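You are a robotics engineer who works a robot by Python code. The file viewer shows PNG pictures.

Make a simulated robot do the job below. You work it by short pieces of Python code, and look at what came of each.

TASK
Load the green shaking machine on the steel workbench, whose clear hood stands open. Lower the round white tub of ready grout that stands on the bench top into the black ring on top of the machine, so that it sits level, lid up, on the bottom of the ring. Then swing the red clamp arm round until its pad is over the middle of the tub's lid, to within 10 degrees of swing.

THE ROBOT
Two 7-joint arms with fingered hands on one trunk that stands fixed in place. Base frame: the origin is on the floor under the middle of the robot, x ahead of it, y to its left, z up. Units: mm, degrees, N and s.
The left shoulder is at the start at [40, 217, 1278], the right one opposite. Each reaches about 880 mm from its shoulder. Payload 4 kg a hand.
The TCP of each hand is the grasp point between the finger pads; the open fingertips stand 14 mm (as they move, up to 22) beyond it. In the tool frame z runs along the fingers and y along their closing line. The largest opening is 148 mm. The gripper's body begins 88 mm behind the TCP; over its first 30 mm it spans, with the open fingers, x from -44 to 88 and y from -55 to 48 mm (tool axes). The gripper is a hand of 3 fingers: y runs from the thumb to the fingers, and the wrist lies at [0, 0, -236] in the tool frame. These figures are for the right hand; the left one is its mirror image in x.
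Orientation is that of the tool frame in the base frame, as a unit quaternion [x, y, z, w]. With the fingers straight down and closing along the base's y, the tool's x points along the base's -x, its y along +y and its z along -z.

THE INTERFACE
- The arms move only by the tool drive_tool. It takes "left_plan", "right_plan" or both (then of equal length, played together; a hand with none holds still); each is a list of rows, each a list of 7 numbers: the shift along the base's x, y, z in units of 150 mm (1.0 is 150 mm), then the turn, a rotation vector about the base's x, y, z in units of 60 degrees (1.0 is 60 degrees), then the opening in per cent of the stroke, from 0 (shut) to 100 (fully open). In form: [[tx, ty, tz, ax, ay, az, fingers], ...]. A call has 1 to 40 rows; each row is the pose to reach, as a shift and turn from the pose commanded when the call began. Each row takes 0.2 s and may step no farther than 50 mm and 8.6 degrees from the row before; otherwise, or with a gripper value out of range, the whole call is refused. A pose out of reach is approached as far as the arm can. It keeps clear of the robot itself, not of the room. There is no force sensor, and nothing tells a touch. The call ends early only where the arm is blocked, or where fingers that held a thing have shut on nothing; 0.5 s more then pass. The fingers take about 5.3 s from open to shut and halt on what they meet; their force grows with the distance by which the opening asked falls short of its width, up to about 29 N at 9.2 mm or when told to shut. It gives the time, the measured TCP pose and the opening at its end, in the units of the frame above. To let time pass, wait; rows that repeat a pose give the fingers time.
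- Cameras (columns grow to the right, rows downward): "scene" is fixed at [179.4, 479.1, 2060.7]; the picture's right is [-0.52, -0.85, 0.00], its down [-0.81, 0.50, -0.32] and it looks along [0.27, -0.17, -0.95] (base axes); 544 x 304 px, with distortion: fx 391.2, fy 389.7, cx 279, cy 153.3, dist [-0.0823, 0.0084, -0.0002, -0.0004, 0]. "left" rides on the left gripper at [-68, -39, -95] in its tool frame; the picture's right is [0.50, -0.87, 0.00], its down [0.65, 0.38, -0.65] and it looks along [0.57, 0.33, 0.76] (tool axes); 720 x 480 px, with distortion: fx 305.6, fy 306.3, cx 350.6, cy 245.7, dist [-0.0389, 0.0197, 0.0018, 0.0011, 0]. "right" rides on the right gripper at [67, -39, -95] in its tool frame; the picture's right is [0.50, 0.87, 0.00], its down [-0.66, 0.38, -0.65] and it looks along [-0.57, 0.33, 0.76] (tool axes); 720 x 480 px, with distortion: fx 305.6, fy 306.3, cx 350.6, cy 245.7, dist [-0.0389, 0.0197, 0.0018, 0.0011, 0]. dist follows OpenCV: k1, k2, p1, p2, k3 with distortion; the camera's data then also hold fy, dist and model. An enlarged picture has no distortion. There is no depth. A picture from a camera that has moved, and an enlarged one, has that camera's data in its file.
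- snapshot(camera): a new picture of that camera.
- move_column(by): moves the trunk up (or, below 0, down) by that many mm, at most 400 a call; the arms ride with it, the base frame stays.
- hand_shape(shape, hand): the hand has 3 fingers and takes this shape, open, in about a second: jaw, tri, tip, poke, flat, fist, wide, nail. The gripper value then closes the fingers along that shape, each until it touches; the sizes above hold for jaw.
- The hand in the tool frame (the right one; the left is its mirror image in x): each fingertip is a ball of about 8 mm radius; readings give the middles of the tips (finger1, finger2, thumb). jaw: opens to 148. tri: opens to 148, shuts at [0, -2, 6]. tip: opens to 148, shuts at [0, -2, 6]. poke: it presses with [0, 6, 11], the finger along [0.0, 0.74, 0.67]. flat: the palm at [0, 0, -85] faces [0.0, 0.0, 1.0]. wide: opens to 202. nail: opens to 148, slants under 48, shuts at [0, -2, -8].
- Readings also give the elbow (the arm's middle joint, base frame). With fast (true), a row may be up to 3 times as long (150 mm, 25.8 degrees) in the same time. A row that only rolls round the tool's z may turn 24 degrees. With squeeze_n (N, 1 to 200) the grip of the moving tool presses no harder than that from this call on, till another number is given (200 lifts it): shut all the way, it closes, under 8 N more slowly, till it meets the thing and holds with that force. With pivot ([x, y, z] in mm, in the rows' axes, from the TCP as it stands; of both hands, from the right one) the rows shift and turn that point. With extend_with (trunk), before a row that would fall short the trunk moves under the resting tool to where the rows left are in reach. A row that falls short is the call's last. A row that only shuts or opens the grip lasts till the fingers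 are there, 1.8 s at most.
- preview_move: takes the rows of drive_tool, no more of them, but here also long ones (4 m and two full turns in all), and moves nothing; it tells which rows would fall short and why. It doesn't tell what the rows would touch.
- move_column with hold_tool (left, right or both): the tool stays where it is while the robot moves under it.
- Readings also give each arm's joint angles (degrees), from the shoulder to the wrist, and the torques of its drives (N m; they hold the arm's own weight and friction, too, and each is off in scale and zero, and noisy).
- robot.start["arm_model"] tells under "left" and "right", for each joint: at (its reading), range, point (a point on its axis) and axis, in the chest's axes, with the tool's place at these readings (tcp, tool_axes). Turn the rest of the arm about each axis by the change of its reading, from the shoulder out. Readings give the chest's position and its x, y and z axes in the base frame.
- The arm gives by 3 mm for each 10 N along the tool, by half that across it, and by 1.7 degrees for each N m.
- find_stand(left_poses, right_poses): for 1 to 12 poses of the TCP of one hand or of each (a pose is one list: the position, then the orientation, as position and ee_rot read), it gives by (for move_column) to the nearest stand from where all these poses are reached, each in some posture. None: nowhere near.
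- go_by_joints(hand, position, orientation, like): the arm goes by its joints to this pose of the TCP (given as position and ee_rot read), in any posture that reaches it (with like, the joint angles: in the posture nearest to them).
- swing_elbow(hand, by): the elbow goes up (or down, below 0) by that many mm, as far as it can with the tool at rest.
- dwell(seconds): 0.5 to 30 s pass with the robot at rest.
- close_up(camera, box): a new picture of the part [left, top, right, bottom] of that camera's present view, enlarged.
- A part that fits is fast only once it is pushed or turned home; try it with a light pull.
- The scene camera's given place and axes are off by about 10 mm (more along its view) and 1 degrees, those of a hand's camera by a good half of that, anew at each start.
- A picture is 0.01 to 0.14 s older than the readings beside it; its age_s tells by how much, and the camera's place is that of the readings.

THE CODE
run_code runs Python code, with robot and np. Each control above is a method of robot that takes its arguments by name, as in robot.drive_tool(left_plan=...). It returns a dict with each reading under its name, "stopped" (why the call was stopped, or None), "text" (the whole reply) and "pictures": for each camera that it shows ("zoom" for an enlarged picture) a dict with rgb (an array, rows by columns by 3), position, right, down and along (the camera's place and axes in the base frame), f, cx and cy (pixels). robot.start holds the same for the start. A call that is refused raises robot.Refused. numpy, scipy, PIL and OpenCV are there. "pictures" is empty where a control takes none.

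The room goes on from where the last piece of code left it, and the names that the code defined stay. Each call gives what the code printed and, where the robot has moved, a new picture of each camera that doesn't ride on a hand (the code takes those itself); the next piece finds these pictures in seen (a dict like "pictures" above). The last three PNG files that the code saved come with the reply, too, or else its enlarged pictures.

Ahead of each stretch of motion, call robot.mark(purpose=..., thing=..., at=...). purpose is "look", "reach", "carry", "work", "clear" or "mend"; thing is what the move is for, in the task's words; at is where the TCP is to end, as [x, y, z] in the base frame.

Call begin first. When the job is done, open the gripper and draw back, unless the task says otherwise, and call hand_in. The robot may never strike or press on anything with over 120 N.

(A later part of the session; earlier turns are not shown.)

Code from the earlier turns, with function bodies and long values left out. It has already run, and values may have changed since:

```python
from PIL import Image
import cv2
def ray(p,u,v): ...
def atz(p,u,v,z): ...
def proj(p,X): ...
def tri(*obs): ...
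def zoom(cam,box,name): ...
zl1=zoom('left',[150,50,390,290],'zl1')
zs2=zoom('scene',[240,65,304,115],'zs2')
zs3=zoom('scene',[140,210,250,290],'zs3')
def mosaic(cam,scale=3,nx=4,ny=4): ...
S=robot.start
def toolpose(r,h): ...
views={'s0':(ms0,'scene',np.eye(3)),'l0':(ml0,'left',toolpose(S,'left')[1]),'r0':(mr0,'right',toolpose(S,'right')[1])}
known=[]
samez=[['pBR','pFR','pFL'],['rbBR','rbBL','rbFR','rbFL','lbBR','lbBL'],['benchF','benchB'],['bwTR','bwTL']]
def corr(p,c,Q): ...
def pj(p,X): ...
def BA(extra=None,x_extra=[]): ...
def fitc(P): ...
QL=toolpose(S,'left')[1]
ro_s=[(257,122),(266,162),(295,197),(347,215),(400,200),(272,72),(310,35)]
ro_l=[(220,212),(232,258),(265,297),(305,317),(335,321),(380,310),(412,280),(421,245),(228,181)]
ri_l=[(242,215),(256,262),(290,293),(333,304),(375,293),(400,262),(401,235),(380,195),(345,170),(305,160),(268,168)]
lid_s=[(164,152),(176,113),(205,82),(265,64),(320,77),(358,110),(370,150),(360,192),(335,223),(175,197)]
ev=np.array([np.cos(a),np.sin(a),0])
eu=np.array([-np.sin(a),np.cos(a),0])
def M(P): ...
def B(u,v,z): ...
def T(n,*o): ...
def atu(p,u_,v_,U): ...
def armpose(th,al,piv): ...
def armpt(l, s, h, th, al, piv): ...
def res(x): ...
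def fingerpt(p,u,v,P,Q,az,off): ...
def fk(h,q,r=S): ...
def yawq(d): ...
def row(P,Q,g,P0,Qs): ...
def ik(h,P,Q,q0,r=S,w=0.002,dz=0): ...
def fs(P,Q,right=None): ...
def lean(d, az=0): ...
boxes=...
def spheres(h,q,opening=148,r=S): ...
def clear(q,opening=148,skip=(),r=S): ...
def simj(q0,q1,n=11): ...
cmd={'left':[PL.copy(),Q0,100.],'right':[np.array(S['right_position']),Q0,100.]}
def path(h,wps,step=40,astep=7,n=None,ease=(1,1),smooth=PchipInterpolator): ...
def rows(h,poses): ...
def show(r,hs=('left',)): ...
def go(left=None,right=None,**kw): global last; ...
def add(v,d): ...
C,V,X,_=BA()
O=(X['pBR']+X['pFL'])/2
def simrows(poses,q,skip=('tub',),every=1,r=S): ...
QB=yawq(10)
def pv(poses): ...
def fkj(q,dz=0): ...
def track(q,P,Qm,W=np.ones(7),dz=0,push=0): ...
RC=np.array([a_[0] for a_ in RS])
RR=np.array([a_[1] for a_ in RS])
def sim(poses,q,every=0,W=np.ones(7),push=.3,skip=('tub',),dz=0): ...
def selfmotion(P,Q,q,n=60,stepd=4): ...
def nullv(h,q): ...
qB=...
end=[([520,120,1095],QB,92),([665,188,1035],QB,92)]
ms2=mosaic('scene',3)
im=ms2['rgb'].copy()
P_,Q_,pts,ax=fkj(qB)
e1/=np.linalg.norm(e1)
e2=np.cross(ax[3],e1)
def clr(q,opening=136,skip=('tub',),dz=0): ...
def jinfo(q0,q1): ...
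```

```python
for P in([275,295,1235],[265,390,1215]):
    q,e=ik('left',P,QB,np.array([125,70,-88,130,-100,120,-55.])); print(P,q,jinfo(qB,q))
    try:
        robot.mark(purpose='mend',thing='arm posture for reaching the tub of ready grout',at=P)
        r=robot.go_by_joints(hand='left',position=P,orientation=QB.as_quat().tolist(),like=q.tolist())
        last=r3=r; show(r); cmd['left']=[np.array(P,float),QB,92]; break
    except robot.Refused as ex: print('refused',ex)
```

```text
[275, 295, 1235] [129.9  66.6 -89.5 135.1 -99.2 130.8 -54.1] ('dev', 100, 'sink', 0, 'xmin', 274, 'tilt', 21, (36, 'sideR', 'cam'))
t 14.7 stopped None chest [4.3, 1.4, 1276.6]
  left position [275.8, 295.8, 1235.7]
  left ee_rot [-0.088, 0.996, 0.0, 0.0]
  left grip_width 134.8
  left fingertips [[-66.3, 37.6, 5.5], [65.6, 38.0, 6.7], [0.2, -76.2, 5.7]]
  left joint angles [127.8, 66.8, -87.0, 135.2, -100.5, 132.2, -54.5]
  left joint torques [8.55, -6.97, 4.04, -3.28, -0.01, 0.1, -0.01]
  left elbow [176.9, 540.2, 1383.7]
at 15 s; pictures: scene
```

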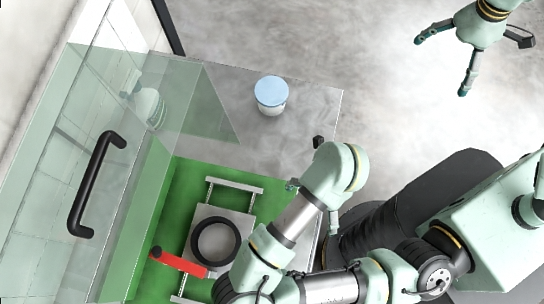

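```python
qC=np.array(r3['left_joint angles'])
for mid in([[430,130,1130]],[[420,110,1110]],[[430,130,1080]],[[400,150,1100],[540,120,1040]],[[400,130,1160],[540,110,1090]],[[400,130,1080],[540,100,1030]]):
    pp=path('left',[(m_,QB,92) for m_ in mid]+[([665,188,1030],QB,92)],step=35)
    print(mid,len(pp),sim(pp,qC),pv(pp+[([665,188,978],QB,92)]))
pp=path('left',[(m_,QB,92) for m_ in [[400,140,1130],[540,115,1060]]]+[([665,188,1030],QB,92)],step=35); sim(pp,qC,1)
q=qC
for P,Q,g in pp[4::2]:
    sm=selfmotion(P,Q,q,25,6); q=ik('left',P,Q,q)[0]
    print(P,[(round(fkj(x)[2][3][2]),clr(x)[0][0],clr(x)[0][1]) for x in sm[::5]])
```

```text
[[430, 130, 1130]] 17 (array([  93.4,   15.1, -103.7,   42.8, -109.5,  100.9,  -84.5]), (26, 'sideR', 'elbow'), np.float64(0.04185786197056355), np.float64(11.024465122269746)) every row is in reach
[[420, 110, 1110]] 18 (array([  93.7,   15. , -104.5,   42.8, -108.6,  100.5,  -84.4]), (25, 'sideR', 'elbow'), np.float64(0.040529664055144535), np.float64(10.821899090423152)) every row is in reach
[[430, 130, 1080]] 17 (array([  93.6,   15. , -104.1,   42.8, -109. ,  100.7,  -84.5]), (24, 'sideR', 'elbow'), np.float64(0.049670226476275794), np.float64(11.812301889076679)) every row is in reach
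[[400, 150, 1100], [540, 120, 1040]] 18 (array([  93.4,   15.1, -103.8,   42.8, -109.5,  100.9,  -84.5]), (24, 'sideR', 'elbow'), np.float64(0.03329144844748415), np.float64(10.103437680435931)) every row is in reach
[[400, 130, 1160], [540, 110, 1090]] 18 (array([  93.5,   15. , -103.9,   42.8, -109.2,  100.8,  -84.5]), (28, 'sideR', 'elbow'), np.float64(0.027534787066842627), np.float64(9.057761555756066)) every row is in reach
[[400, 130, 1080], [540, 100, 1030]] 19 (array([  93.6,   15. , -104.3,   42.8, -108.9,  100.6,  -84.5]), (24, 'sideR', 'elbow'), np.float64(0.026790668464326175), np.float64(9.33866410542403)) every row is in reach
0 [ 279.3  283.8 1229.5] [125.9  64.6 -86.2 135.7 -99.3 129.5 -50.7] 0.0 elb [  95.6 -111.4 1384.3] [(71, 'sideL', 'elbow'), (124, 'sideR', 'finger')]
1 [ 288.7  261.7 1218.5] [122.6  60.7 -85.4 136.3 -98.5 124.9 -44.2] 0.0 elb [  69.1 -104.  1387.4] [(85, 'sideL', 'elbow'), (130, 'sideR', 'finger')]
2 [ 302.4  235.1 1204.6] [118.8  55.6 -85.2 136.1 -99.  120.3 -37.7] 0.0 elb [  34.5  -96.8 1388.7] [(111, 'sideL', 'elbow'), (125, 'sideR', 'fore')]
3 [ 318.2  209.9 1190.2] [ 115.5   50.7  -85.8  134.9 -100.7  116.9  -33.1] 0.0 elb [   0.2  -92.2 1386.8] [(102, 'sideR', 'fore'), (141, 'sideL', 'elbow')]
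4 [ 336.3  186.7 1175.3] [ 112.6   46.1  -87.   132.6 -103.2  114.3  -30.2] 0.0 elb [ -31.8  -90.1 1382.2] [(79, 'sideR', 'fore'), (145, 'body', 'finger')]
5 [ 356.8  166.1 1159.7] [ 110.    42.1  -88.7  129.3 -105.8  112.2  -29. ] 0.0 elb [ -60.1  -89.9 1375.3] [(60, 'sideR', 'fore'), (142, 'right', '')]
6 [ 380.1  149.4 1143.3] [ 107.7   38.8  -90.6  125.1 -108.5  110.4  -29.4] 0.0 elb [ -83.8  -90.9 1366.9] [(47, 'sideR', 'fore'), (120, 'right', '')]
7 [ 405.8  138.  1126.2] [ 105.5   36.2  -92.6  120.1 -110.7  108.7  -31.3] 0.0 elb [-102.1  -92.2 1357.4] [(40, 'sideR', 'fore'), (105, 'right', '')]
8 [ 433.2  130.  1109.7] [ 103.6   33.9  -94.5  114.5 -112.5  107.   -34.1] 0.0 elb [-117.9  -94.  1348. ] [(36, 'sideR', 'fore'), (99, 'right', '')]
9 [ 461.6  123.5 1094.1] [ 101.9   31.6  -96.1  108.2 -113.6  105.3  -37.5] 0.0 elb [-133.4  -96.9 1339.2] [(32, 'sideR', 'elbow'), (100, 'right', '')]
10 [ 490.9  118.7 1079.6] [ 100.3   29.2  -97.5  101.2 -114.2  103.8  -41.4] 0.0 elb [-149.2 -100.8 1330.7] [(27, 'sideR', 'elbow'), (109, 'right', '')]
11 [ 521.1  115.6 1066.7] [  98.9   26.6  -98.6   93.5 -114.3  102.5  -46. ] 0.0 elb [-165.4 -106.1 1322.9] [(25, 'sideR', 'elbow'), (125, 'right', '')]
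12 [ 552.3  115.9 1056.1] [  97.6   23.9  -99.7   84.8 -113.8  101.4  -51.5] 0.0 elb [-181.5 -112.5 1316.1] [(28, 'sideR', 'elbow'), (145, 'bench', 'finger')]
13 [ 582.5  125.2 1047. ] [  96.6   21.9 -100.7   76.  -113.1  100.6  -58. ] 0.0 elb [-193.5 -117.8 1309.8] [(33, 'sideR', 'elbow'), (136, 'bench', 'finger')]
14 [ 610.4  141.3 1039.7] [  95.7   20.3 -101.7   67.  -112.1  100.1  -65.2] 0.0 elb [-202.9 -122.4 1303.8] [(38, 'sideR', 'elbow'), (129, 'bench', 'finger')]
15 [ 636.   161.3 1034.3] [  94.7   18.5 -102.6   57.3 -110.9  100.   -73. ] 0.0 elb [-213.2 -127.9 1298. ] [(45, 'sideR', 'elbow'), (123, 'bench', 'finger')]
16 [ 655.5  178.9 1031.1] [  94.    16.5 -103.4   48.2 -109.9  100.4  -80.3] 0.0 elb [-224.2 -134.5 1292.9] [(53, 'sideR', 'elbow'), (120, 'bench', 'finger')]
17 [ 665.  188. 1030.] [  93.5   15.1 -103.9   42.8 -109.3  100.9  -84.5] 0.0 elb [-231.7 -139.4 1289.8] [(60, 'sideR', 'elbow'), (119, 'bench', 'finger')]
[ 336.3  186.7 1175.3] [(1275, 47, 'sideR'), (1307, 54, 'sideR'), (1354, 69, 'sideR'), (1406, 88, 'sideR'), (1462, 109, 'sideR'), (1518, 119, 'front')]
[ 380.1  149.4 1143.3] [(1248, 39, 'sideR'), (1279, 37, 'sideR'), (1326, 40, 'sideR'), (1381, 51, 'sideR'), (1440, 69, 'sideR'), (1498, 96, 'sideR'), (1548, 120, 'right')]
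[ 433.2  130.  1109.7] [(1218, 41, 'sideR'), (1245, 33, 'sideR'), (1288, 31, 'sideR'), (1340, 35, 'sideR'), (1398, 47, 'sideR'), (1456, 67, 'sideR'), (1507, 96, 'sideR')]
[ 490.9  118.7 1079.6] [(1211, 43, 'sideR'), (1246, 26, 'sideR'), (1292, 26, 'sideR'), (1346, 28, 'sideR'), (1401, 40, 'sideR'), (1452, 64, 'sideR')]
[ 552.3  115.9 1056.1] [(1209, 49, 'sideR'), (1246, 30, 'sideR'), (1291, 30, 'sideR'), (1339, 31, 'sideR'), (1388, 46, 'sideR'), (1429, 73, 'sideR')]
[ 610.4  141.3 1039.7] [(1211, 57, 'sideR'), (1244, 40, 'sideR'), (1282, 40, 'sideR'), (1323, 40, 'sideR'), (1362, 52, 'sideR'), (1394, 76, 'sideR')]
[ 655.5  178.9 1031.1] [(1222, 65, 'sideR'), (1248, 54, 'sideR'), (1277, 56, 'sideR'), (1306, 54, 'sideR'), (1334, 62, 'sideR')]
at 15 s; pictures: scene
```

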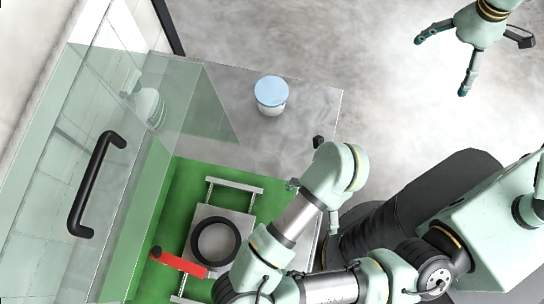

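```python
ml3=mosaic('left',2,3,3)
robot.mark(purpose='reach',thing='round white tub of ready grout',at=[665,188,978])
pp=path('left',[([400,140,1145],QB,92),([540,120,1080],QB,92),([665,188,1030],QB,92)],step=38)
r4=go(pp)
ml4=mosaic('left',2,3,3); Image.fromarray(ml3['rgb']).save('ml3.png'); Image.fromarray(ml4['rgb']).save('ml4.png')
zr4=zoom('right',[310,210,470,320],'zr4')
```

```text
t 19.3 stopped None chest [5.5, 0.4, 1276.9]
  left position [664.3, 189.3, 1031.5]
  left ee_rot [-0.088, 0.996, 0.0, 0.0]
  left grip_width 134.8
  left fingertips [[-66.3, 37.6, 5.5], [65.6, 38.0, 6.7], [0.2, -76.2, 5.7]]
  left joint angles [93.7, 16.0, -103.7, 44.4, -109.7, 100.6, -83.7]
  left joint torques [21.93, -0.29, 4.31, -1.21, 0.08, 0.07, 0.05]
  left elbow [398.3, 287.5, 1292.7]
zr4 (482, 720, 3) {'position': array([ 289.8, -113.7, 1485.1]), 'right': array([-0.5,  0.9,  0. ]), 'down': array([0.7, 0.4, 0.7]), 'along': array([ 0.6,  0.3, -0.8]), 'f': 1334.7, 'cx': 186.7, 'cy': 156.8, 'age_s': 0.042}
at 19 s; pictures: scene, ml3.png, ml4.png, zr4.png
```

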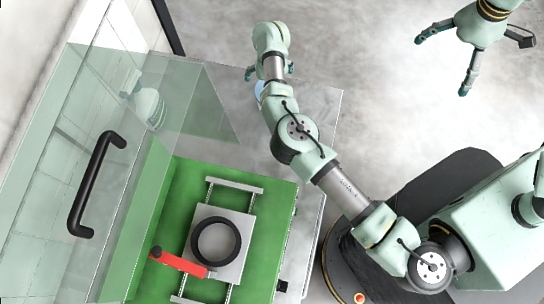

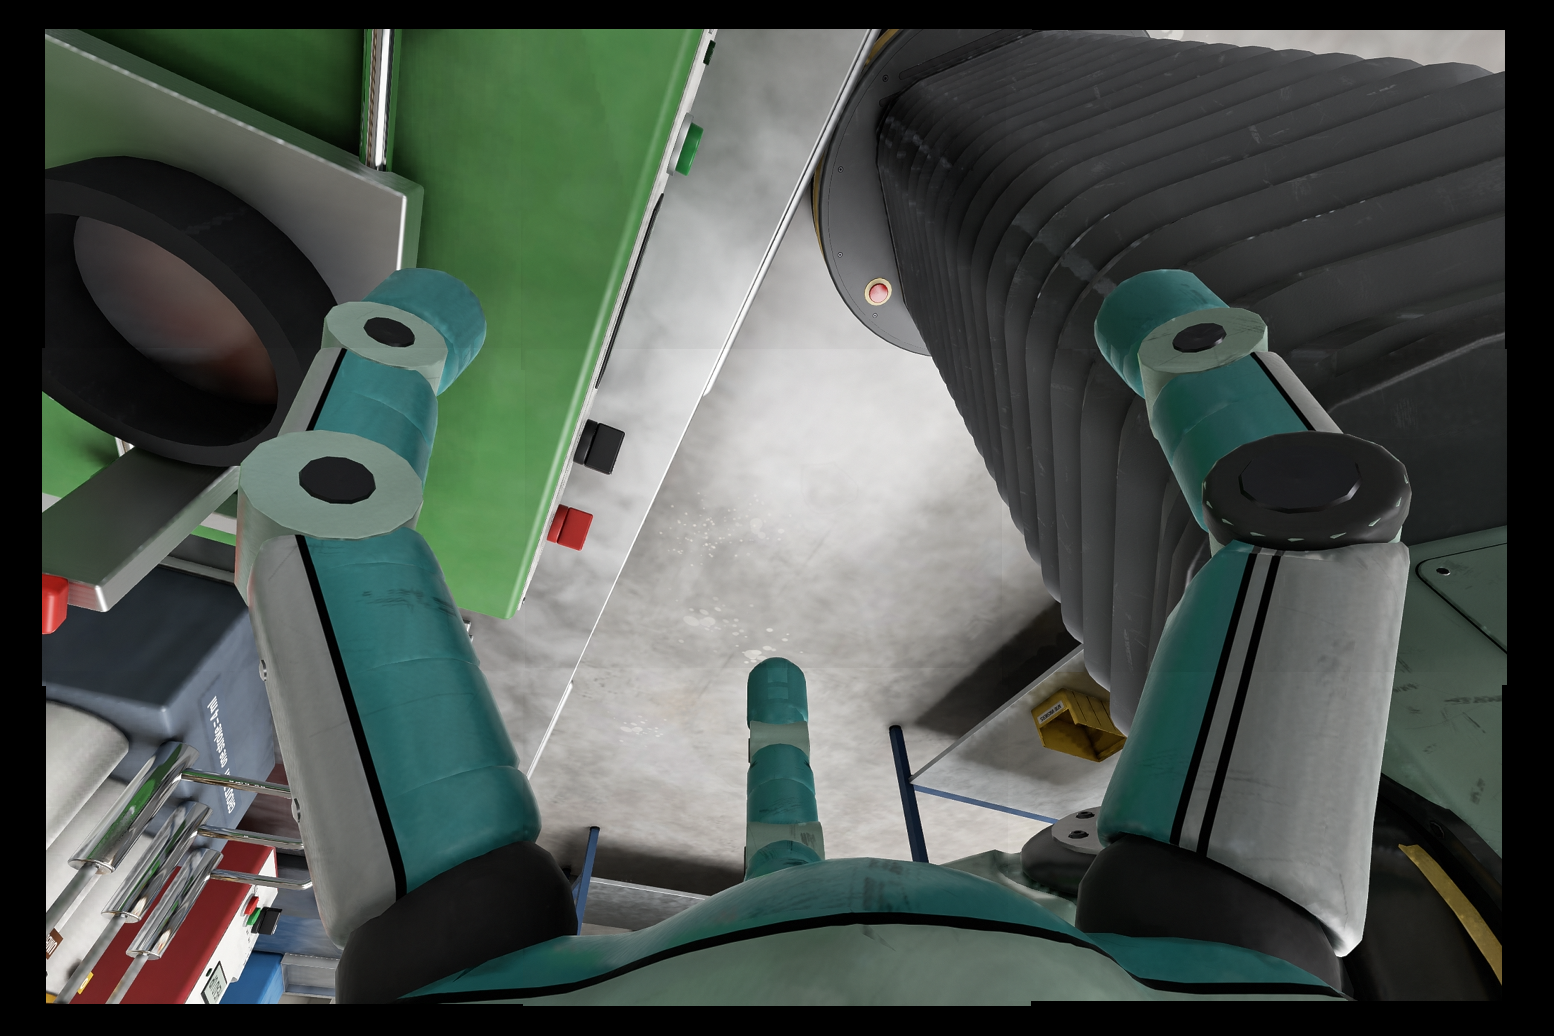

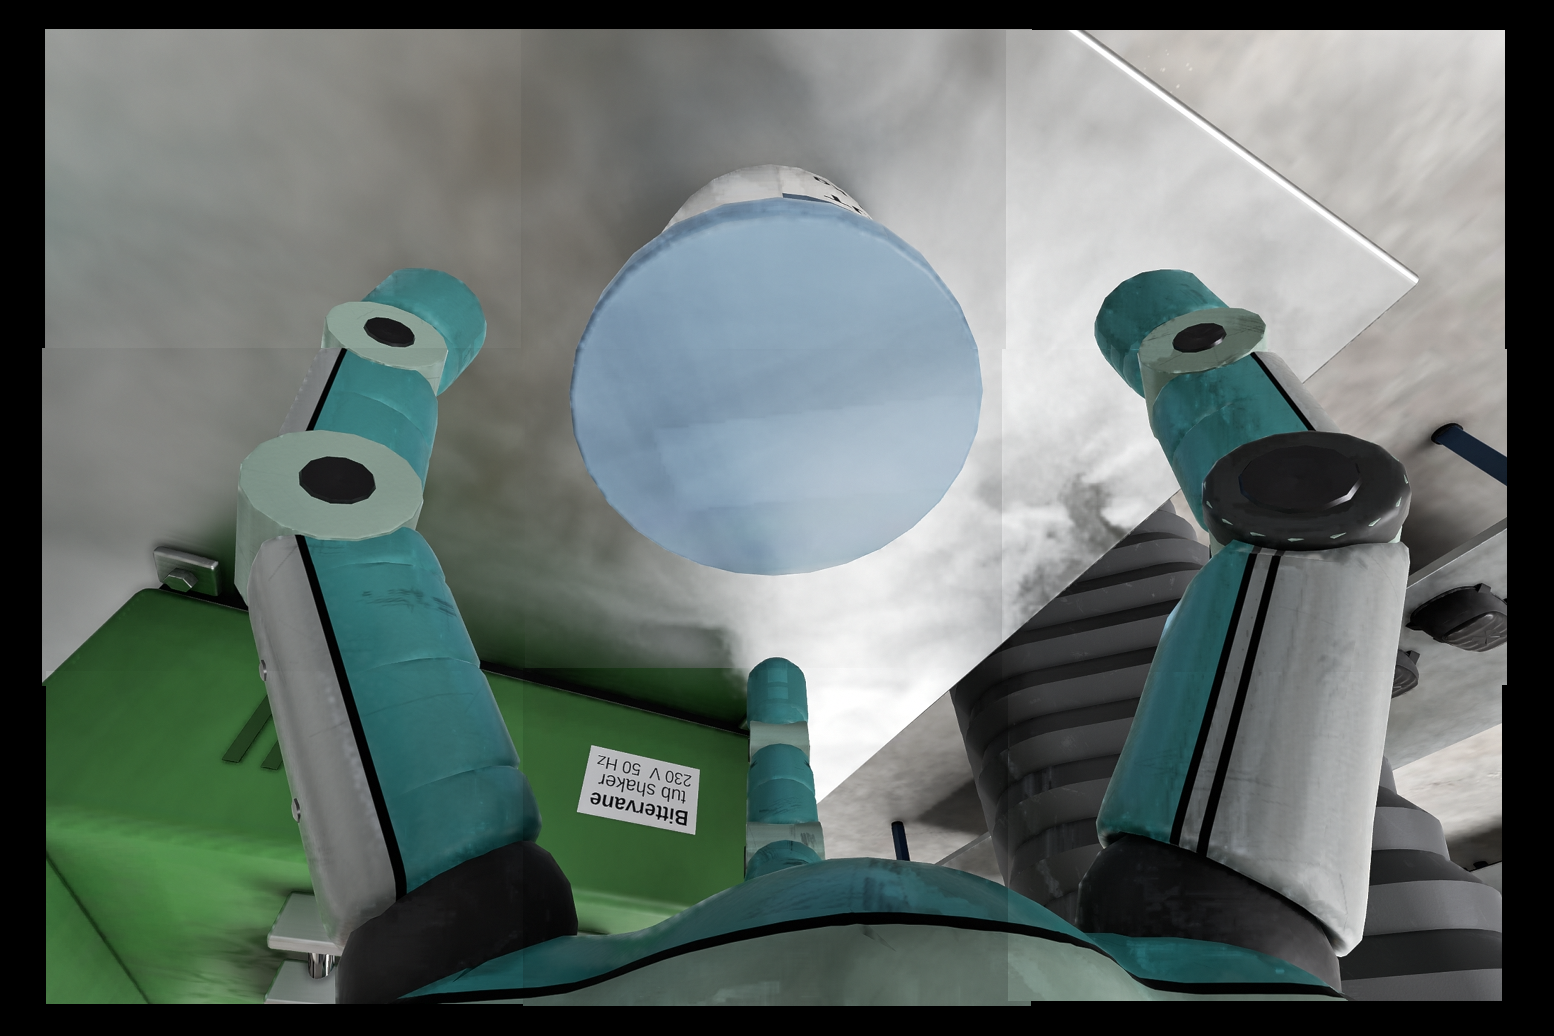

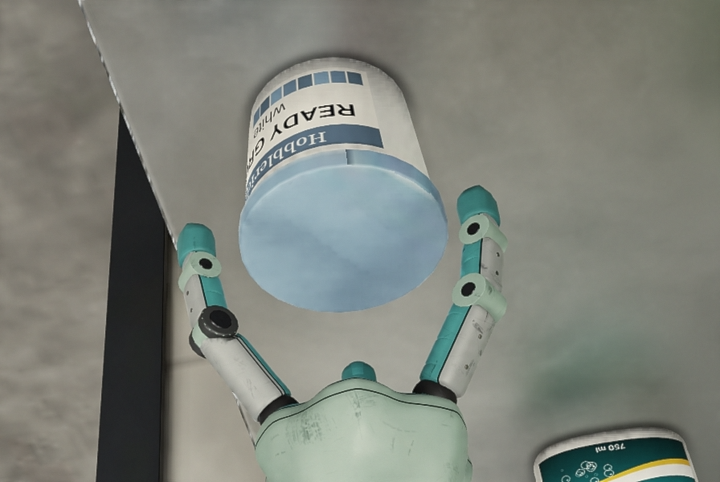

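```python
views['l3']=(ml3,'left',toolpose(r3,'left')[1]); views['l4']=(ml4,'left',toolpose(r4,'left')[1]); views['r4']=(zr4,'right',toolpose(r4,'right')[1])
add('l3',{'pFR':(407,196),'estop':(878,292),'postR':(102,586),'postL':(104,610)})
add('l0',{'postR':(551,535),'postL':(550,553)}); add('s0',{'postR':(695,854),'postL':(690,876)})
add('l4',{'benchF':(1419,280),'boltB':(179,581),'rbBR':(268,935)})
samez.append(['postR','postL'])
P_,Q_=toolpose(r4,'left'); ft=np.array([[-65.7,37.9,6],[65.7,37.9,6],[0,-76,6]])
known+= [('r4',P_+Q_@ft[1],(477,203),3.0),('r4',P_+Q_@ft[2],(196,240),3.0),('r4',P_+Q_@ft[0],(358,377),3.0)]
C,V,X,_=BA()
lid_l=[(573,405),(590,480),(635,532),(700,566),(772,575),(850,564),(915,531),(962,474),(982,400)]
lid_r4=[(240,245),(255,283),(290,304),(335,312),(385,303),(425,279),(445,243),(330,163),(280,180),(400,174)]
cs2=corr(zs2,C['scene'],np.eye(3))
for z in(986,990,994,998): print(z,fitc([atz(V['l4'],*u,z) for u in lid_l]),fitc([atz(V['r4'],*u,z) for u in lid_r4]),fitc([atz(cs2,*u,z) for u in lid_s]))
zb=X['benchF'][2]
print('base',fitc([atz(V['l4'],*u,zb) for u in[(686,203),(712,180),(745,167),(775,164),(812,170),(845,190)]]),fitc([atz(V['r4'],*u,zb) for u in[(254,103),(275,76),(305,61),(335,57),(370,63),(397,85)]]))
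```

```text
cost 25.59904870396043
scene [0.43, -1.7, 13.65, -0.49, 0.37, -0.35]
left [-9.18, 1.3, -11.57, 0.19, 0.19, -0.28]
right [2.06, -1.33, -0.23, 0.05, -0.26, 0.2]
pBR [ 457.6  542.4 1056.7] [[-0.4, -0.8], [-0.7, 0.3], [-2.9, 0.1], [0.8, 0.6]]
pFR [ 346.9  430.3 1056.5] [[0.6, -1.0], [0.5, 1.4], [-0.1, 0.5], [-0.4, -0.7]]
pFL [ 221.   556.  1056.6] [[-1.0, -0.8], [-0.6, 0.6], [0.1, -0.9], [0.7, -0.4]]
rbBR [ 512.3  487.6 1045.2] [[1.8, 0.4], [-0.4, -0.5], [-0.1, -1.3], [-1.3, 0.6]]
rbBL [ 504.   498.1 1045.3] [[-0.0, -1.1], [-0.0, 0.1], [1.1, -0.4]]
rbFR [ 401.5  376.5 1045.4] [[-0.1, -0.4], [0.2, 0.3], [0.4, 0.7], [0.1, -0.0]]
rbFL [ 390.8  386.3 1045.4] [[-1.3, -0.1], [1.3, -0.6], [0.2, -0.6], [0.7, -0.4]]
lbBR [ 287.3  715.1 1045.4] [[0.5, 1.3], [-0.5, -1.5]]
lbBL [ 277.6  724.5 1045.4] [[-0.4, 0.5], [0.4, -1.1]]
benchF [584.8 -45.2 900.8] [[-0.4, -1.4], [0.1, -1.5], [1.6, 0.5], [0.2, -0.0]]
benchB [1071.1  443.8  900.9] [[-0.4, 0.3], [0.0, -0.9], [-0.7, 0.1]]
lid [664.5 188.8 995.2] [[0.3, 1.2], [-0.1, 0.8], [-0.6, 0.1]]
bwBase [ 599.   540.  1028.3] [[0.3, 2.3], [-3.8, 0.6], [0.4, 0.6]]
bwTL [ 330.6  805.7 1241.3] [[-0.9, -0.8], [0.8, 0.3]]
hingeL [ 337.9  813.9 1275.6] [[0.4, 0.3], [-0.3, -0.1]]
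lbFL [ 164.4  612.7 1045.4] [[0.2, -0.4], [-0.2, 0.3]]
lbFR [ 175.9  601.9 1045.4] [[-0.0, -0.1], [0.0, 0.1]]
bolt [-19.4 754.5 912.3] [[0.0, 0.1], [-0.0, -0.1]]
estop [-72.2 201.8 282.5] [[-0.2, 0.4], [-0.1, -0.9], [0.2, 0.4]]
bplate [-40.9 749.4 910.1] [[0.0, 0.1], [-0.0, -0.1]]
boltF [390.4 287.8 910.1] [[0.6, 0.5], [-0.5, -0.4]]
boltB [628.5 528.1 910.1] [[0.1, 0.3], [0.2, 0.2], [0.2, -0.2]]
lamp [345.6 299.4 964.8] [[0.0, -0.0], [-0.0, 0.0]]
screw [ 354.8  291.6 1011.4] [[-0.1, 0.1], [0.1, -0.1]]
tile [1004.8  508.9 1050.1] [[-0.2, 0.5], [0.2, -0.4]]
postR [ 275.   586.8 1166.2] [[-0.9, 0.7], [1.2, -0.5], [0.2, 0.1]]
postL [ 264.6  598.6 1166.7] [[1.3, 0.1], [-0.7, -0.5], [-2.1, -0.4]]
known [-1.1 -0.5]
known [ 1.5 -0.7]
known [2.2 0.6]
known [-4.4  1.3]
known [-0.2 -0.9]
known [2.3 0.3]
known [1.5 1.9]
known [-2.2 -6.6]
known [ 1.7 -0.7]
known [-2.8  3.6]
known [3.  2.2]
known [ 0.1 -0. ]
986 (array([653.1, 190.4]), np.float64(115.76689887687908), np.float64(0.6008044963861973)) (array([673.2, 198.7]), np.float64(108.73273371881476), np.float64(0.5731640877626831)) (array([670.3, 186.1]), np.float64(104.81760825258304), np.float64(0.38289245874989747))
990 (array([655.6, 189.7]), np.float64(112.6874252298464), np.float64(0.584822712028168)) (array([670.1, 196.2]), np.float64(107.86173167737677), np.float64(0.5685727648605214)) (array([668.5, 187.2]), np.float64(104.43237228975966), np.float64(0.3814852148004857))
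994 (array([658., 189.]), np.float64(109.60795158279686), np.float64(0.5688409276702024)) (array([667. , 193.7]), np.float64(106.9907296359135), np.float64(0.5639814419583982)) (array([666.7, 188.3]), np.float64(104.0471363269355), np.float64(0.3800779708510688))
998 (array([660.4, 188.3]), np.float64(106.52847793576944), np.float64(0.5528591433121945)) (array([663.9, 191.2]), np.float64(106.11972759444913), np.float64(0.5593901190562577)) (array([664.9, 189.3]), np.float64(103.66190036412291), np.float64(0.37867072690164094))
base (array([662.2, 187.3]), np.float64(87.21577549675423), np.float64(0.12774623762319803)) (array([662.8, 191.3]), np.float64(87.93168012431607), np.float64(0.22592144138425074))
at 19 s; pictures: none, as the robot has not moved
```

```python
poses={'l0':toolpose(S,'left'),'r0':toolpose(S,'right'),'l4':toolpose(r4,'left')}
def fpt(az,side,r_,z_,o_):
    e=np.array([np.cos(np.radians(az)),np.sin(np.radians(az)),0]); n=np.array([-e[1],e[0],0]); return e*r_+side*o_*n+[0,0,z_]
views['s2']=(zs2,'scene',np.eye(3)); views['s3']=(zs3,'scene',np.eye(3)); views['lz1']=(zl1,'left',QL)
ro_l3=[(48,398),(100,432),(160,458),(215,466)]; ri_l3=[(48,212),(90,218),(150,243),(210,285),(255,335),(277,390),(272,420),(245,441),(200,446),(140,432),(80,398)]
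def circ(v,pts,cx,cy,z,d,s): return [(np.linalg.norm(atz(v,*u,z)[:2]-[cx,cy])-d/2)/s for u in pts]
def atz(p,u,v,z):
    if p.get('dist') is None: o=np.array(p['position'],float); r=np.array(p['right'])*(u-p['cx'])/p['f']+np.array(p['down'])*(v-p['cy'])/p['f']+p['along']
    else: o,r=ray(p,u,v)
    return o+r*(z-o[2])/r[2]
def extra(V,X,e):
    r=[]; d0,m0,d1,m1=np.r_[e[0:2],e[8]],np.r_[e[2:4],e[9]],np.r_[e[4:6],e[8]],np.r_[e[6:8],e[9]]
    def ob(v,pose,az,side,j,u,s=2.5): P,Q=poses[pose]; r.extend((pj(V[v],P+Q@fpt(az,side,*j))-u)/s)
    ob('r0','r0',30,-1,d0,(1233,347));ob('r0','r0',30,-1,m0,(1291,543));ob('r0','r0',-90,1,d0,(258,349))
    ob('l0','l0',150,1,d0,(375,325));ob('l0','l0',150,1,m0,(355,479));ob('l0','l0',-90,-1,d0,(1225,326))
    ob('s0','r0',150,-1,d0,(1143,224),1.5);ob('s0','r0',150,-1,m0,(1171,206),1.5)
    ob('l4','l4',150,1,d1,(389,331));ob('l4','l4',150,1,m1,(337,479));ob('l4','l4',-90,-1,d1,(1199,337))
    ob('r4','l4',30,-1,d1,(473,229));ob('r4','l4',30,-1,m1,(467,289));ob('r4','l4',-90,1,d1,(205,264))
    r+=circ(V['l4'],lid_l,*e[10:14],.8)+circ(V['r4'],lid_r4,*e[10:14],1.5)+circ(V['s2'],lid_s,*e[10:14],1.)
    r+=circ(V['s3'],ro_s,*e[14:18],1)+circ(V['lz1'],ro_l,*e[14:18],1.5)+circ(V['l3'],ro_l3,*e[14:18],1)+circ(V['lz1'],ri_l,*e[14:17],e[18],1.5)+circ(V['l3'],ri_l3,*e[14:17],e[18],1)
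    return r
C,V,X,E=BA(extra,[77,-18,66,-48,72,-18,66,-48,10,10,663,189,998,104,339,549,1095,124,100]); print(E)
```

```text
cost 46.78613890125342
scene [2.3, -0.76, 14.21, -0.51, 0.46, -0.45]
left [-10.08, 4.08, -11.75, 0.47, 0.3, -0.29]
right [4.78, 0.85, 1.15, 0.12, -0.5, 0.38]
pBR [ 457.6  542.6 1056.6] [[-0.4, -0.2], [-0.3, 0.2], [-2.2, 0.2], [0.4, 0.5]]
pFR [ 347.1  431.1 1056.4] [[0.0, -0.5], [0.4, 1.3], [-0.1, 0.6], [-0.0, -1.1]]
pFL [ 221.8  556.2 1056.5] [[-0.9, -1.4], [-0.6, -0.2], [1.4, -0.6], [0.6, -0.8]]
rbBR [ 513.3  488.3 1044.5] [[0.8, 0.4], [-0.8, 0.0], [0.0, -1.0], [-0.7, 1.0]]
rbBL [ 504.4  498.2 1044.7] [[-0.2, -1.0], [-0.3, 0.1], [1.5, -0.5]]
rbFR [ 401.6  377.3 1044.8] [[-0.1, -0.5], [0.2, 0.4], [-0.3, 1.3], [0.5, -0.1]]
rbFL [ 390.8  387.1 1044.8] [[-1.3, -0.3], [1.4, -0.5], [-0.4, -0.1], [1.2, -0.6]]
lbBR [ 287.7  715.5 1044.8] [[0.9, 1.5], [-0.8, -1.6]]
lbBL [ 278.1  724.9 1044.8] [[-0.0, 0.7], [0.1, -1.1]]
benchF [584.1 -44.6 901.1] [[-1.2, -1.3], [-0.0, -1.4], [1.8, 0.3], [0.3, 0.1]]
benchB [1071.1  442.6  901.3] [[-0.7, -0.4], [0.2, -1.7], [-0.3, -0.8]]
lid [663.7 188.7 996. ] [[0.2, 1.1], [-0.3, 0.8], [-0.3, -0.0]]
bwBase [ 599.6  539.7 1028.1] [[0.3, 1.9], [-4.2, 0.6], [0.5, 0.5]]
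bwTL [ 331.5  806.4 1240. ] [[-0.3, -0.3], [0.3, 0.1]]
hingeL [ 338.8  814.7 1274.1] [[1.1, 1.0], [-0.8, -0.3]]
lbFL [ 164.6  613.4 1044.8] [[0.2, -0.2], [-0.3, 0.1]]
lbFR [ 176.1  602.6 1044.7] [[0.0, 0.1], [-0.0, -0.1]]
bolt [-19.5 754.6 911.3] [[0.1, 0.3], [-0.1, -0.3]]
estop [-70.9 199.5 290. ] [[-0.3, 0.3], [-0.1, -1.0], [0.3, 0.6]]
bplate [-41.  749.4 909.1] [[0.1, 0.3], [-0.1, -0.3]]
boltF [390.9 288.2 910. ] [[0.9, 0.5], [-0.8, -0.3]]
boltB [629.3 527.5 910. ] [[0.3, 0.0], [-0.1, -0.0], [0.0, -0.2]]
lamp [346.1 301.  962.8] [[0.2, -0.2], [-0.2, 0.2]]
screw [ 355.2  293.3 1009.3] [[0.1, -0.1], [-0.1, 0.1]]
tile [1007.4  509.7 1050. ] [[-0.1, 0.4], [0.1, -0.4]]
postR [ 275.5  587.4 1165.7] [[-1.1, 0.8], [1.8, -1.0], [0.2, 0.4]]
postL [ 265.1  599.2 1166.1] [[0.9, 0.2], [-0.3, -1.0], [-2.1, -0.2]]
known [-0.7 -0.4]
known [ 1.7 -0.4]
known [2.9 1.3]
known [-3.7  1.7]
known [-0.3 -0.9]
known [2.3 0.3]
known [2.2 2.3]
known [-2.4 -4.3]
known [0.7 1.9]
known [-3.4  3.5]
known [2.3 2. ]
known [ 0.1 -0.5]
[  79.2  -16.2   67.5  -49.1   75.9  -15.6   67.3  -48.1    8.1    9.3  662.5  189.9 1001.1  104.2  339.6  550.1 1097.5  124.    99.2]
at 19 s; pictures: none, as the robot has not moved
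```

```python
PG=np.array([663,189,976.])
robot.mark(purpose='reach',thing='round white tub of ready grout',at=PG.tolist())
pp=path('left',[(PG,QB,82)],step=20); pp+=[(PG,QB,0)]
print(len(pp),pv(pp))
r5=go(pp)
ml5=mosaic('left',2,3,3); Image.fromarray(ml5['rgb']).save('ml5.png')
zr5=zoom('right',[310,210,470,320],'zr5')
```

```text
6 every row is in reach
t 23.1 stopped None chest [5.9, 0.1, 1276.9]
  left position [662.9, 188.7, 975.1]
  left ee_rot [-0.087, 0.996, 0.003, 0.0]
  left grip_width 88.4
  left fingertips [[-45.3, 27.0, 6.0], [45.8, 26.5, 5.5], [-0.1, -52.5, 5.3]]
  left joint angles [88.5, 15.6, -103.3, 43.2, -110.1, 95.3, -81.6]
  left joint torques [23.34, 1.09, 4.57, -1.62, -0.19, 0.03, 0.12]
  left elbow [397.6, 284.9, 1260.5]
zr5 (482, 720, 3) {'position': array([ 290.1, -114.1, 1485.1]), 'right': array([-0.5,  0.9,  0. ]), 'down': array([0.7, 0.4, 0.7]), 'along': array([ 0.6,  0.3, -0.8]), 'f': 1334.7, 'cx': 186.7, 'cy': 156.8, 'age_s': 0.035}
at 23 s; pictures: scene, ml5.png, zr5.png
```

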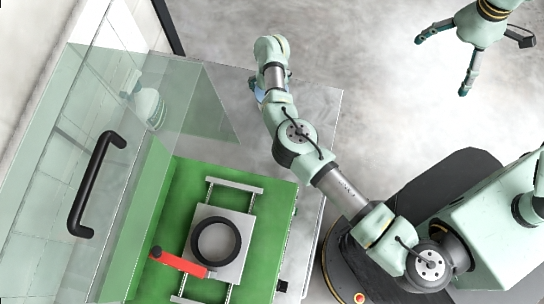

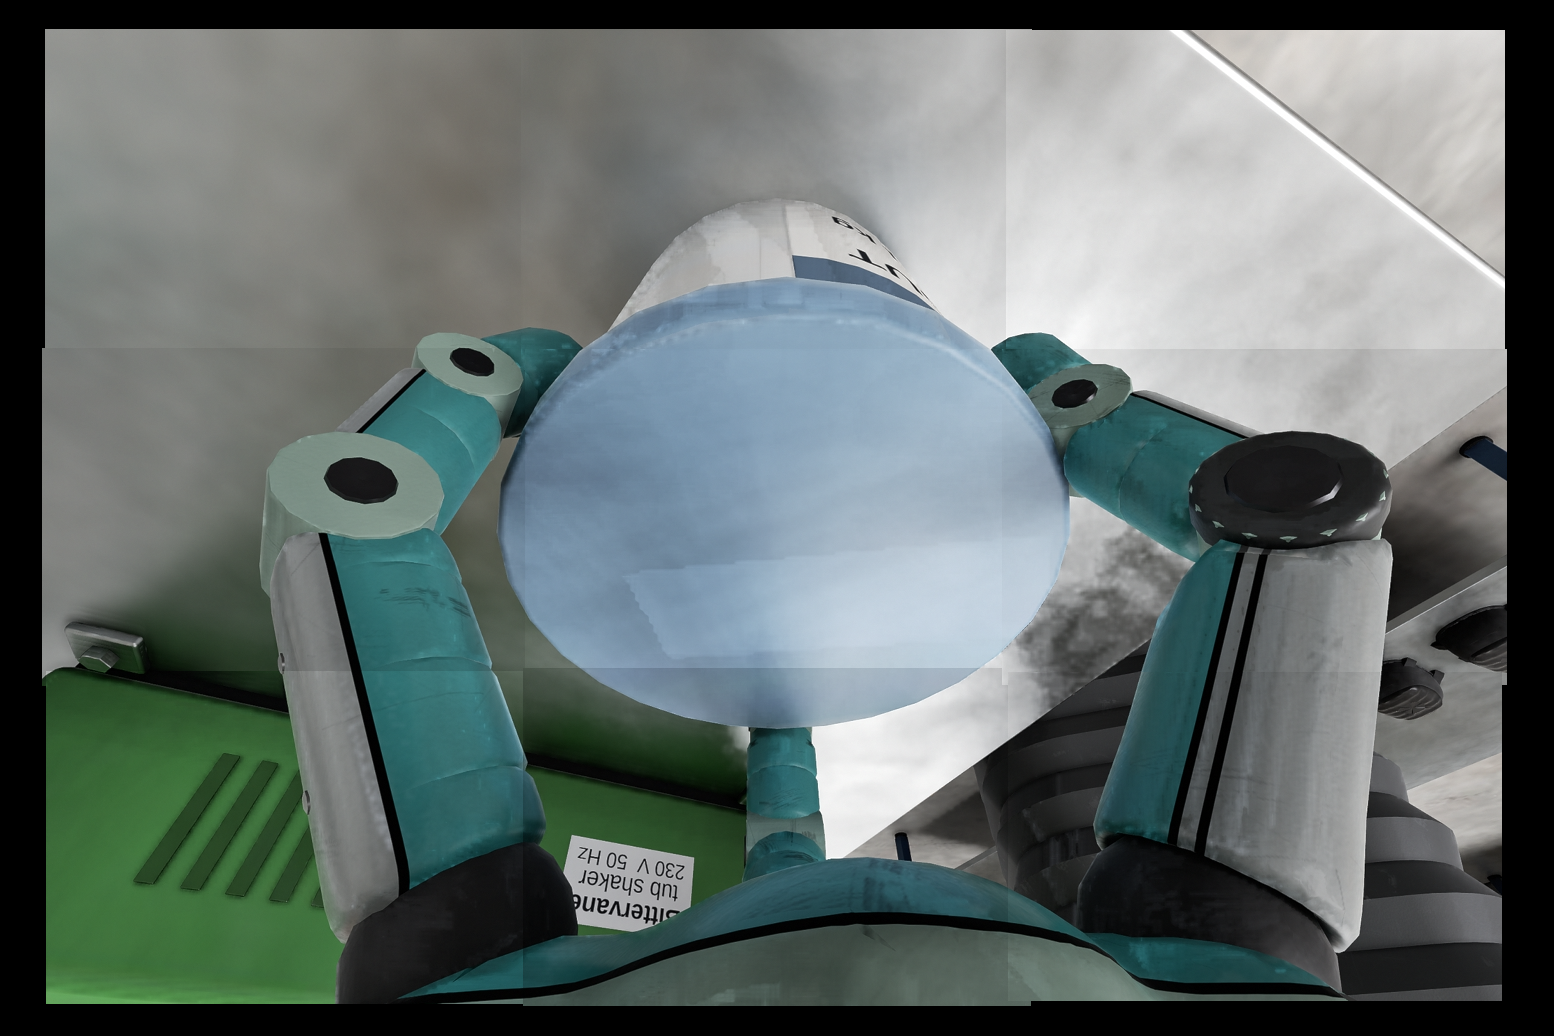

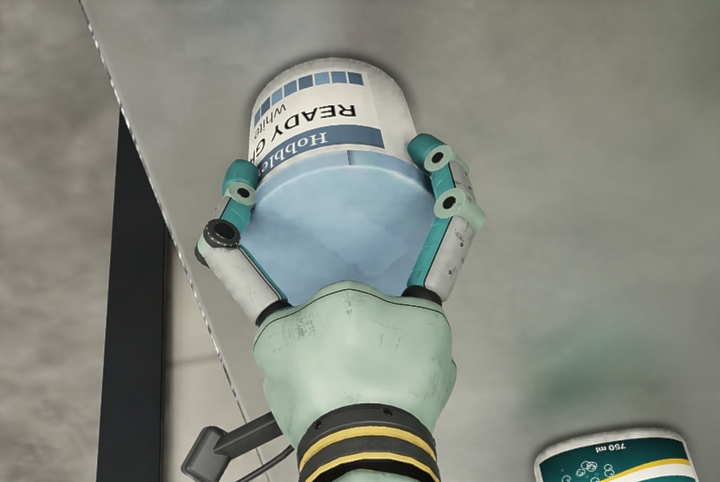

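```python
O=np.array([339.6,549.7,1056.5]); qG=np.array(r5['left_joint angles']); YG=yawq(22)
PH=np.array([339.6,549.7,1190.])
wps=[([657,184,1012],QB,0),([510,135,1105],QB,0),([345,265,1178],QB,0),([292,420,1197],yawq(15),0),(PH,YG,0)]
pp=path('left',wps,step=32,ease=(2,2)); q=sim([(P,Q,62) for P,Q,g in pp],qG,2); print(q)
print(len(pp),pv(pp),pv(pp+[([339.6,549.7,1130],YG,0)]))
for P in(PH,[339.6,549.7,1130]):
    sm=selfmotion(P,YG,q[0],30,6); print(P,[(round(x[0]),round(x[1]),round(fkj(x)[2][3][2]),clr(x,90)[0][:2]) for x in sm[::4]])
```

```text
0 [662.3 188.  984.8] [  89.1   15.2 -103.2   43.  -109.8   96.2  -82. ] 0.0 elb [-231.2 -140.9 1262.7] [(68, 'sideR', 'rear'), (74, 'bench', 'finger')]
2 [ 649.7  179.6 1025.9] [  93.7   17.8 -103.4   51.3 -110.    99.5  -78.1] 0.0 elb [-217.2 -131.9 1291.3] [(50, 'sideR', 'elbow'), (115, 'bench', 'finger')]
4 [ 603.8  158.8 1061.5] [  98.4   23.2 -102.3   70.1 -111.2  101.6  -65.9] 0.0 elb [-185.5 -116.9 1319.4] [(32, 'sideR', 'elbow'), (150, 'bench', 'finger')]
6 [ 549.9  141.  1086.7] [ 101.5   27.2 -100.4   86.3 -111.8  103.6  -54.7] 0.0 elb [-160.2 -108.3 1337.5] [(28, 'sideR', 'elbow'), (152, 'right', '')]
8 [ 494.3  136.7 1113. ] [ 104.7   31.2  -98.   100.2 -111.3  106.1  -45.7] 0.0 elb [-133.7 -102.1 1354.1] [(29, 'sideR', 'fore'), (116, 'right', '')]
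10 [ 442.8  160.7 1137.2] [ 108.1   37.8  -95.9  112.3 -109.7  108.8  -41.2] 0.0 elb [ -90.1  -94.2 1367.5] [(32, 'sideR', 'fore'), (125, 'right', '')]
12 [ 397.8  198.7 1156.8] [ 111.8   45.8  -94.6  121.8 -107.6  111.6  -40.7] 0.0 elb [ -35.8  -90.3 1375.5] [(59, 'sideR', 'fore'), (128, 'body', 'finger')]
14 [ 358.8  244.3 1172.7] [ 116.4   55.1  -94.4  128.5 -105.8  115.4  -44.7] 0.0 elb [  26.5  -94.  1376.9] [(97, 'sideR', 'fore'), (120, 'sideL', 'elbow')]
16 [ 327.6  296.6 1184.4] [ 122.2   65.3  -96.4  131.8 -106.3  121.5  -53.8] 0.0 elb [  92.7 -107.5 1368.1] [(72, 'sideL', 'elbow'), (92, 'sideR', 'finger')]
18 [ 304.1  353.5 1192.8] [ 129.4   75.4 -100.3  131.2 -111.8  131.4  -67.4] 0.0 elb [ 152.  -128.9 1347.4] [(49, 'sideL', 'elbow'), (70, 'sideR', 'cam')]
20 [ 292.1  414.1 1197. ] [ 137.    83.7 -105.7  126.4 -124.7  145.4  -86.9] 0.0 elb [ 192.9 -149.9 1319.6] [(52, 'sideR', 'cam'), (60, 'sideL', 'elbow')]
22 [ 301.2  475.2 1196.1] [ 141.6   87.8 -110.9  116.8 -141.5  157.3 -107.9] 0.0 elb [ 208.6 -159.9 1301.4] [(50, 'sideL', 'fore'), (66, 'sideR', 'cam')]
24 [ 325.3  527.4 1192.6] [ 141.2   87.2 -113.7  105.1 -147.1  156.2 -116.9] 0.0 elb [ 206.1 -158.  1302.6] [(35, 'sideL', 'fore'), (37, 'post', 'finger')]
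26 [ 339.6  549.7 1190. ] [ 139.9   85.9 -114.6   99.  -145.8  151.9 -117.5] 0.0 elb [ 200.8 -154.4 1307.8] [(17, 'post', 'finger'), (27, 'sideL', 'fore')]
(array([ 139.9,   85.9, -114.6,   99. , -145.8,  151.9, -117.5]), (17, 'post', 'finger'), np.float64(0.048178045215596765), np.float64(11.159951808349106))
27 every row is in reach every row is in reach
[ 339.6  549.7 1190. ] [(105, 86, 1295, (17, 'post')), (120, 86, 1301, (17, 'post')), (136, 86, 1306, (17, 'post')), (151, 85, 1313, (17, 'post')), (166, 84, 1323, (17, 'post'))]
[339.6, 549.7, 1130] [(22, 84, 1253, (14, 'post')), (26, 88, 1276, (14, 'post')), (42, 89, 1282, (14, 'post')), (59, 90, 1283, (14, 'post')), (76, 90, 1284, (14, 'post')), (93, 90, 1284, (14, 'post')), (110, 90, 1284, (14, 'post')), (127, 90, 1285, (14, 'post')), (144, 90, 1285, (14, 'post')), (161, 90, 1286, (14, 'post'))]
at 23 s; pictures: scene
```

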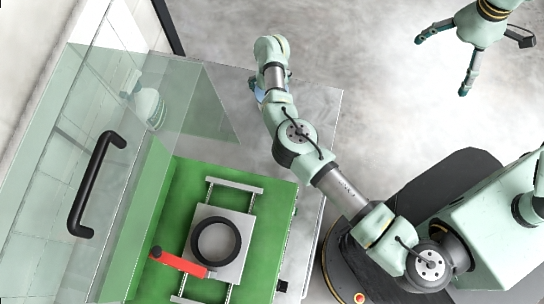

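```python
YG=yawq(25); PH=np.array([339.6,549.7,1188.])
wps=[([657,184,1012],QB,0),([510,135,1105],QB,0),([345,265,1176],QB,0),([294,420,1192],yawq(17),0),(PH,YG,0)]
pp=path('left',wps,step=32,ease=(2,2)); t_=pv(pp); print(t_)
if t_.startswith('every'):
    robot.mark(purpose='carry',thing='round white tub of ready grout',at=[339.6,549.7,1131])
    r6=go(pp)
    ml6=mosaic('left',2,3,3); Image.fromarray(ml6['rgb']).save('ml6.png')
    zr6=zoom('right',[600,170,720,330],'zr6')
    zs6=zoom('scene',[135,170,295,304],'zs6')
```

```text
every row is in reach
t 29.2 stopped None chest [3.5, 3.0, 1276.2]
  left position [338.3, 554.2, 1189.5]
  left ee_rot [-0.215, 0.977, -0.002, 0.0]
  left grip_width 88.2
  left fingertips [[-46.1, 29.0, 5.7], [46.4, 27.1, 5.8], [-0.2, -50.3, 5.3]]
  left joint angles [133.8, 86.4, -107.6, 98.8, -148.4, 154.1, -117.1]
  left joint torques [9.15, -12.92, 8.68, -0.62, 0.11, -0.01, 0.12]
  left elbow [80.6, 578.4, 1304.9]
zr6 (482, 720, 3) {'position': array([ 290. , -112.3, 1484.4]), 'right': array([-0.5,  0.9, -0. ]), 'down': array([0.7, 0.4, 0.7]), 'along': array([ 0.6,  0.3, -0.8]), 'f': 906.8, 'cx': -393.5, 'cy': 229.8, 'age_s': 0.04}
zs6 (307, 544, 3) {'position': array([ 179.4,  479.1, 2060.7]), 'right': array([-0.5, -0.9,  0. ]), 'down': array([-0.8,  0.5, -0.3]), 'along': array([ 0.3, -0.2, -0.9]), 'f': 869.4, 'cx': 417.8, 'cy': -37.3, 'age_s': 0.095}
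at 29 s; pictures: scene, ml6.png, zr6.png, zs6.png
```

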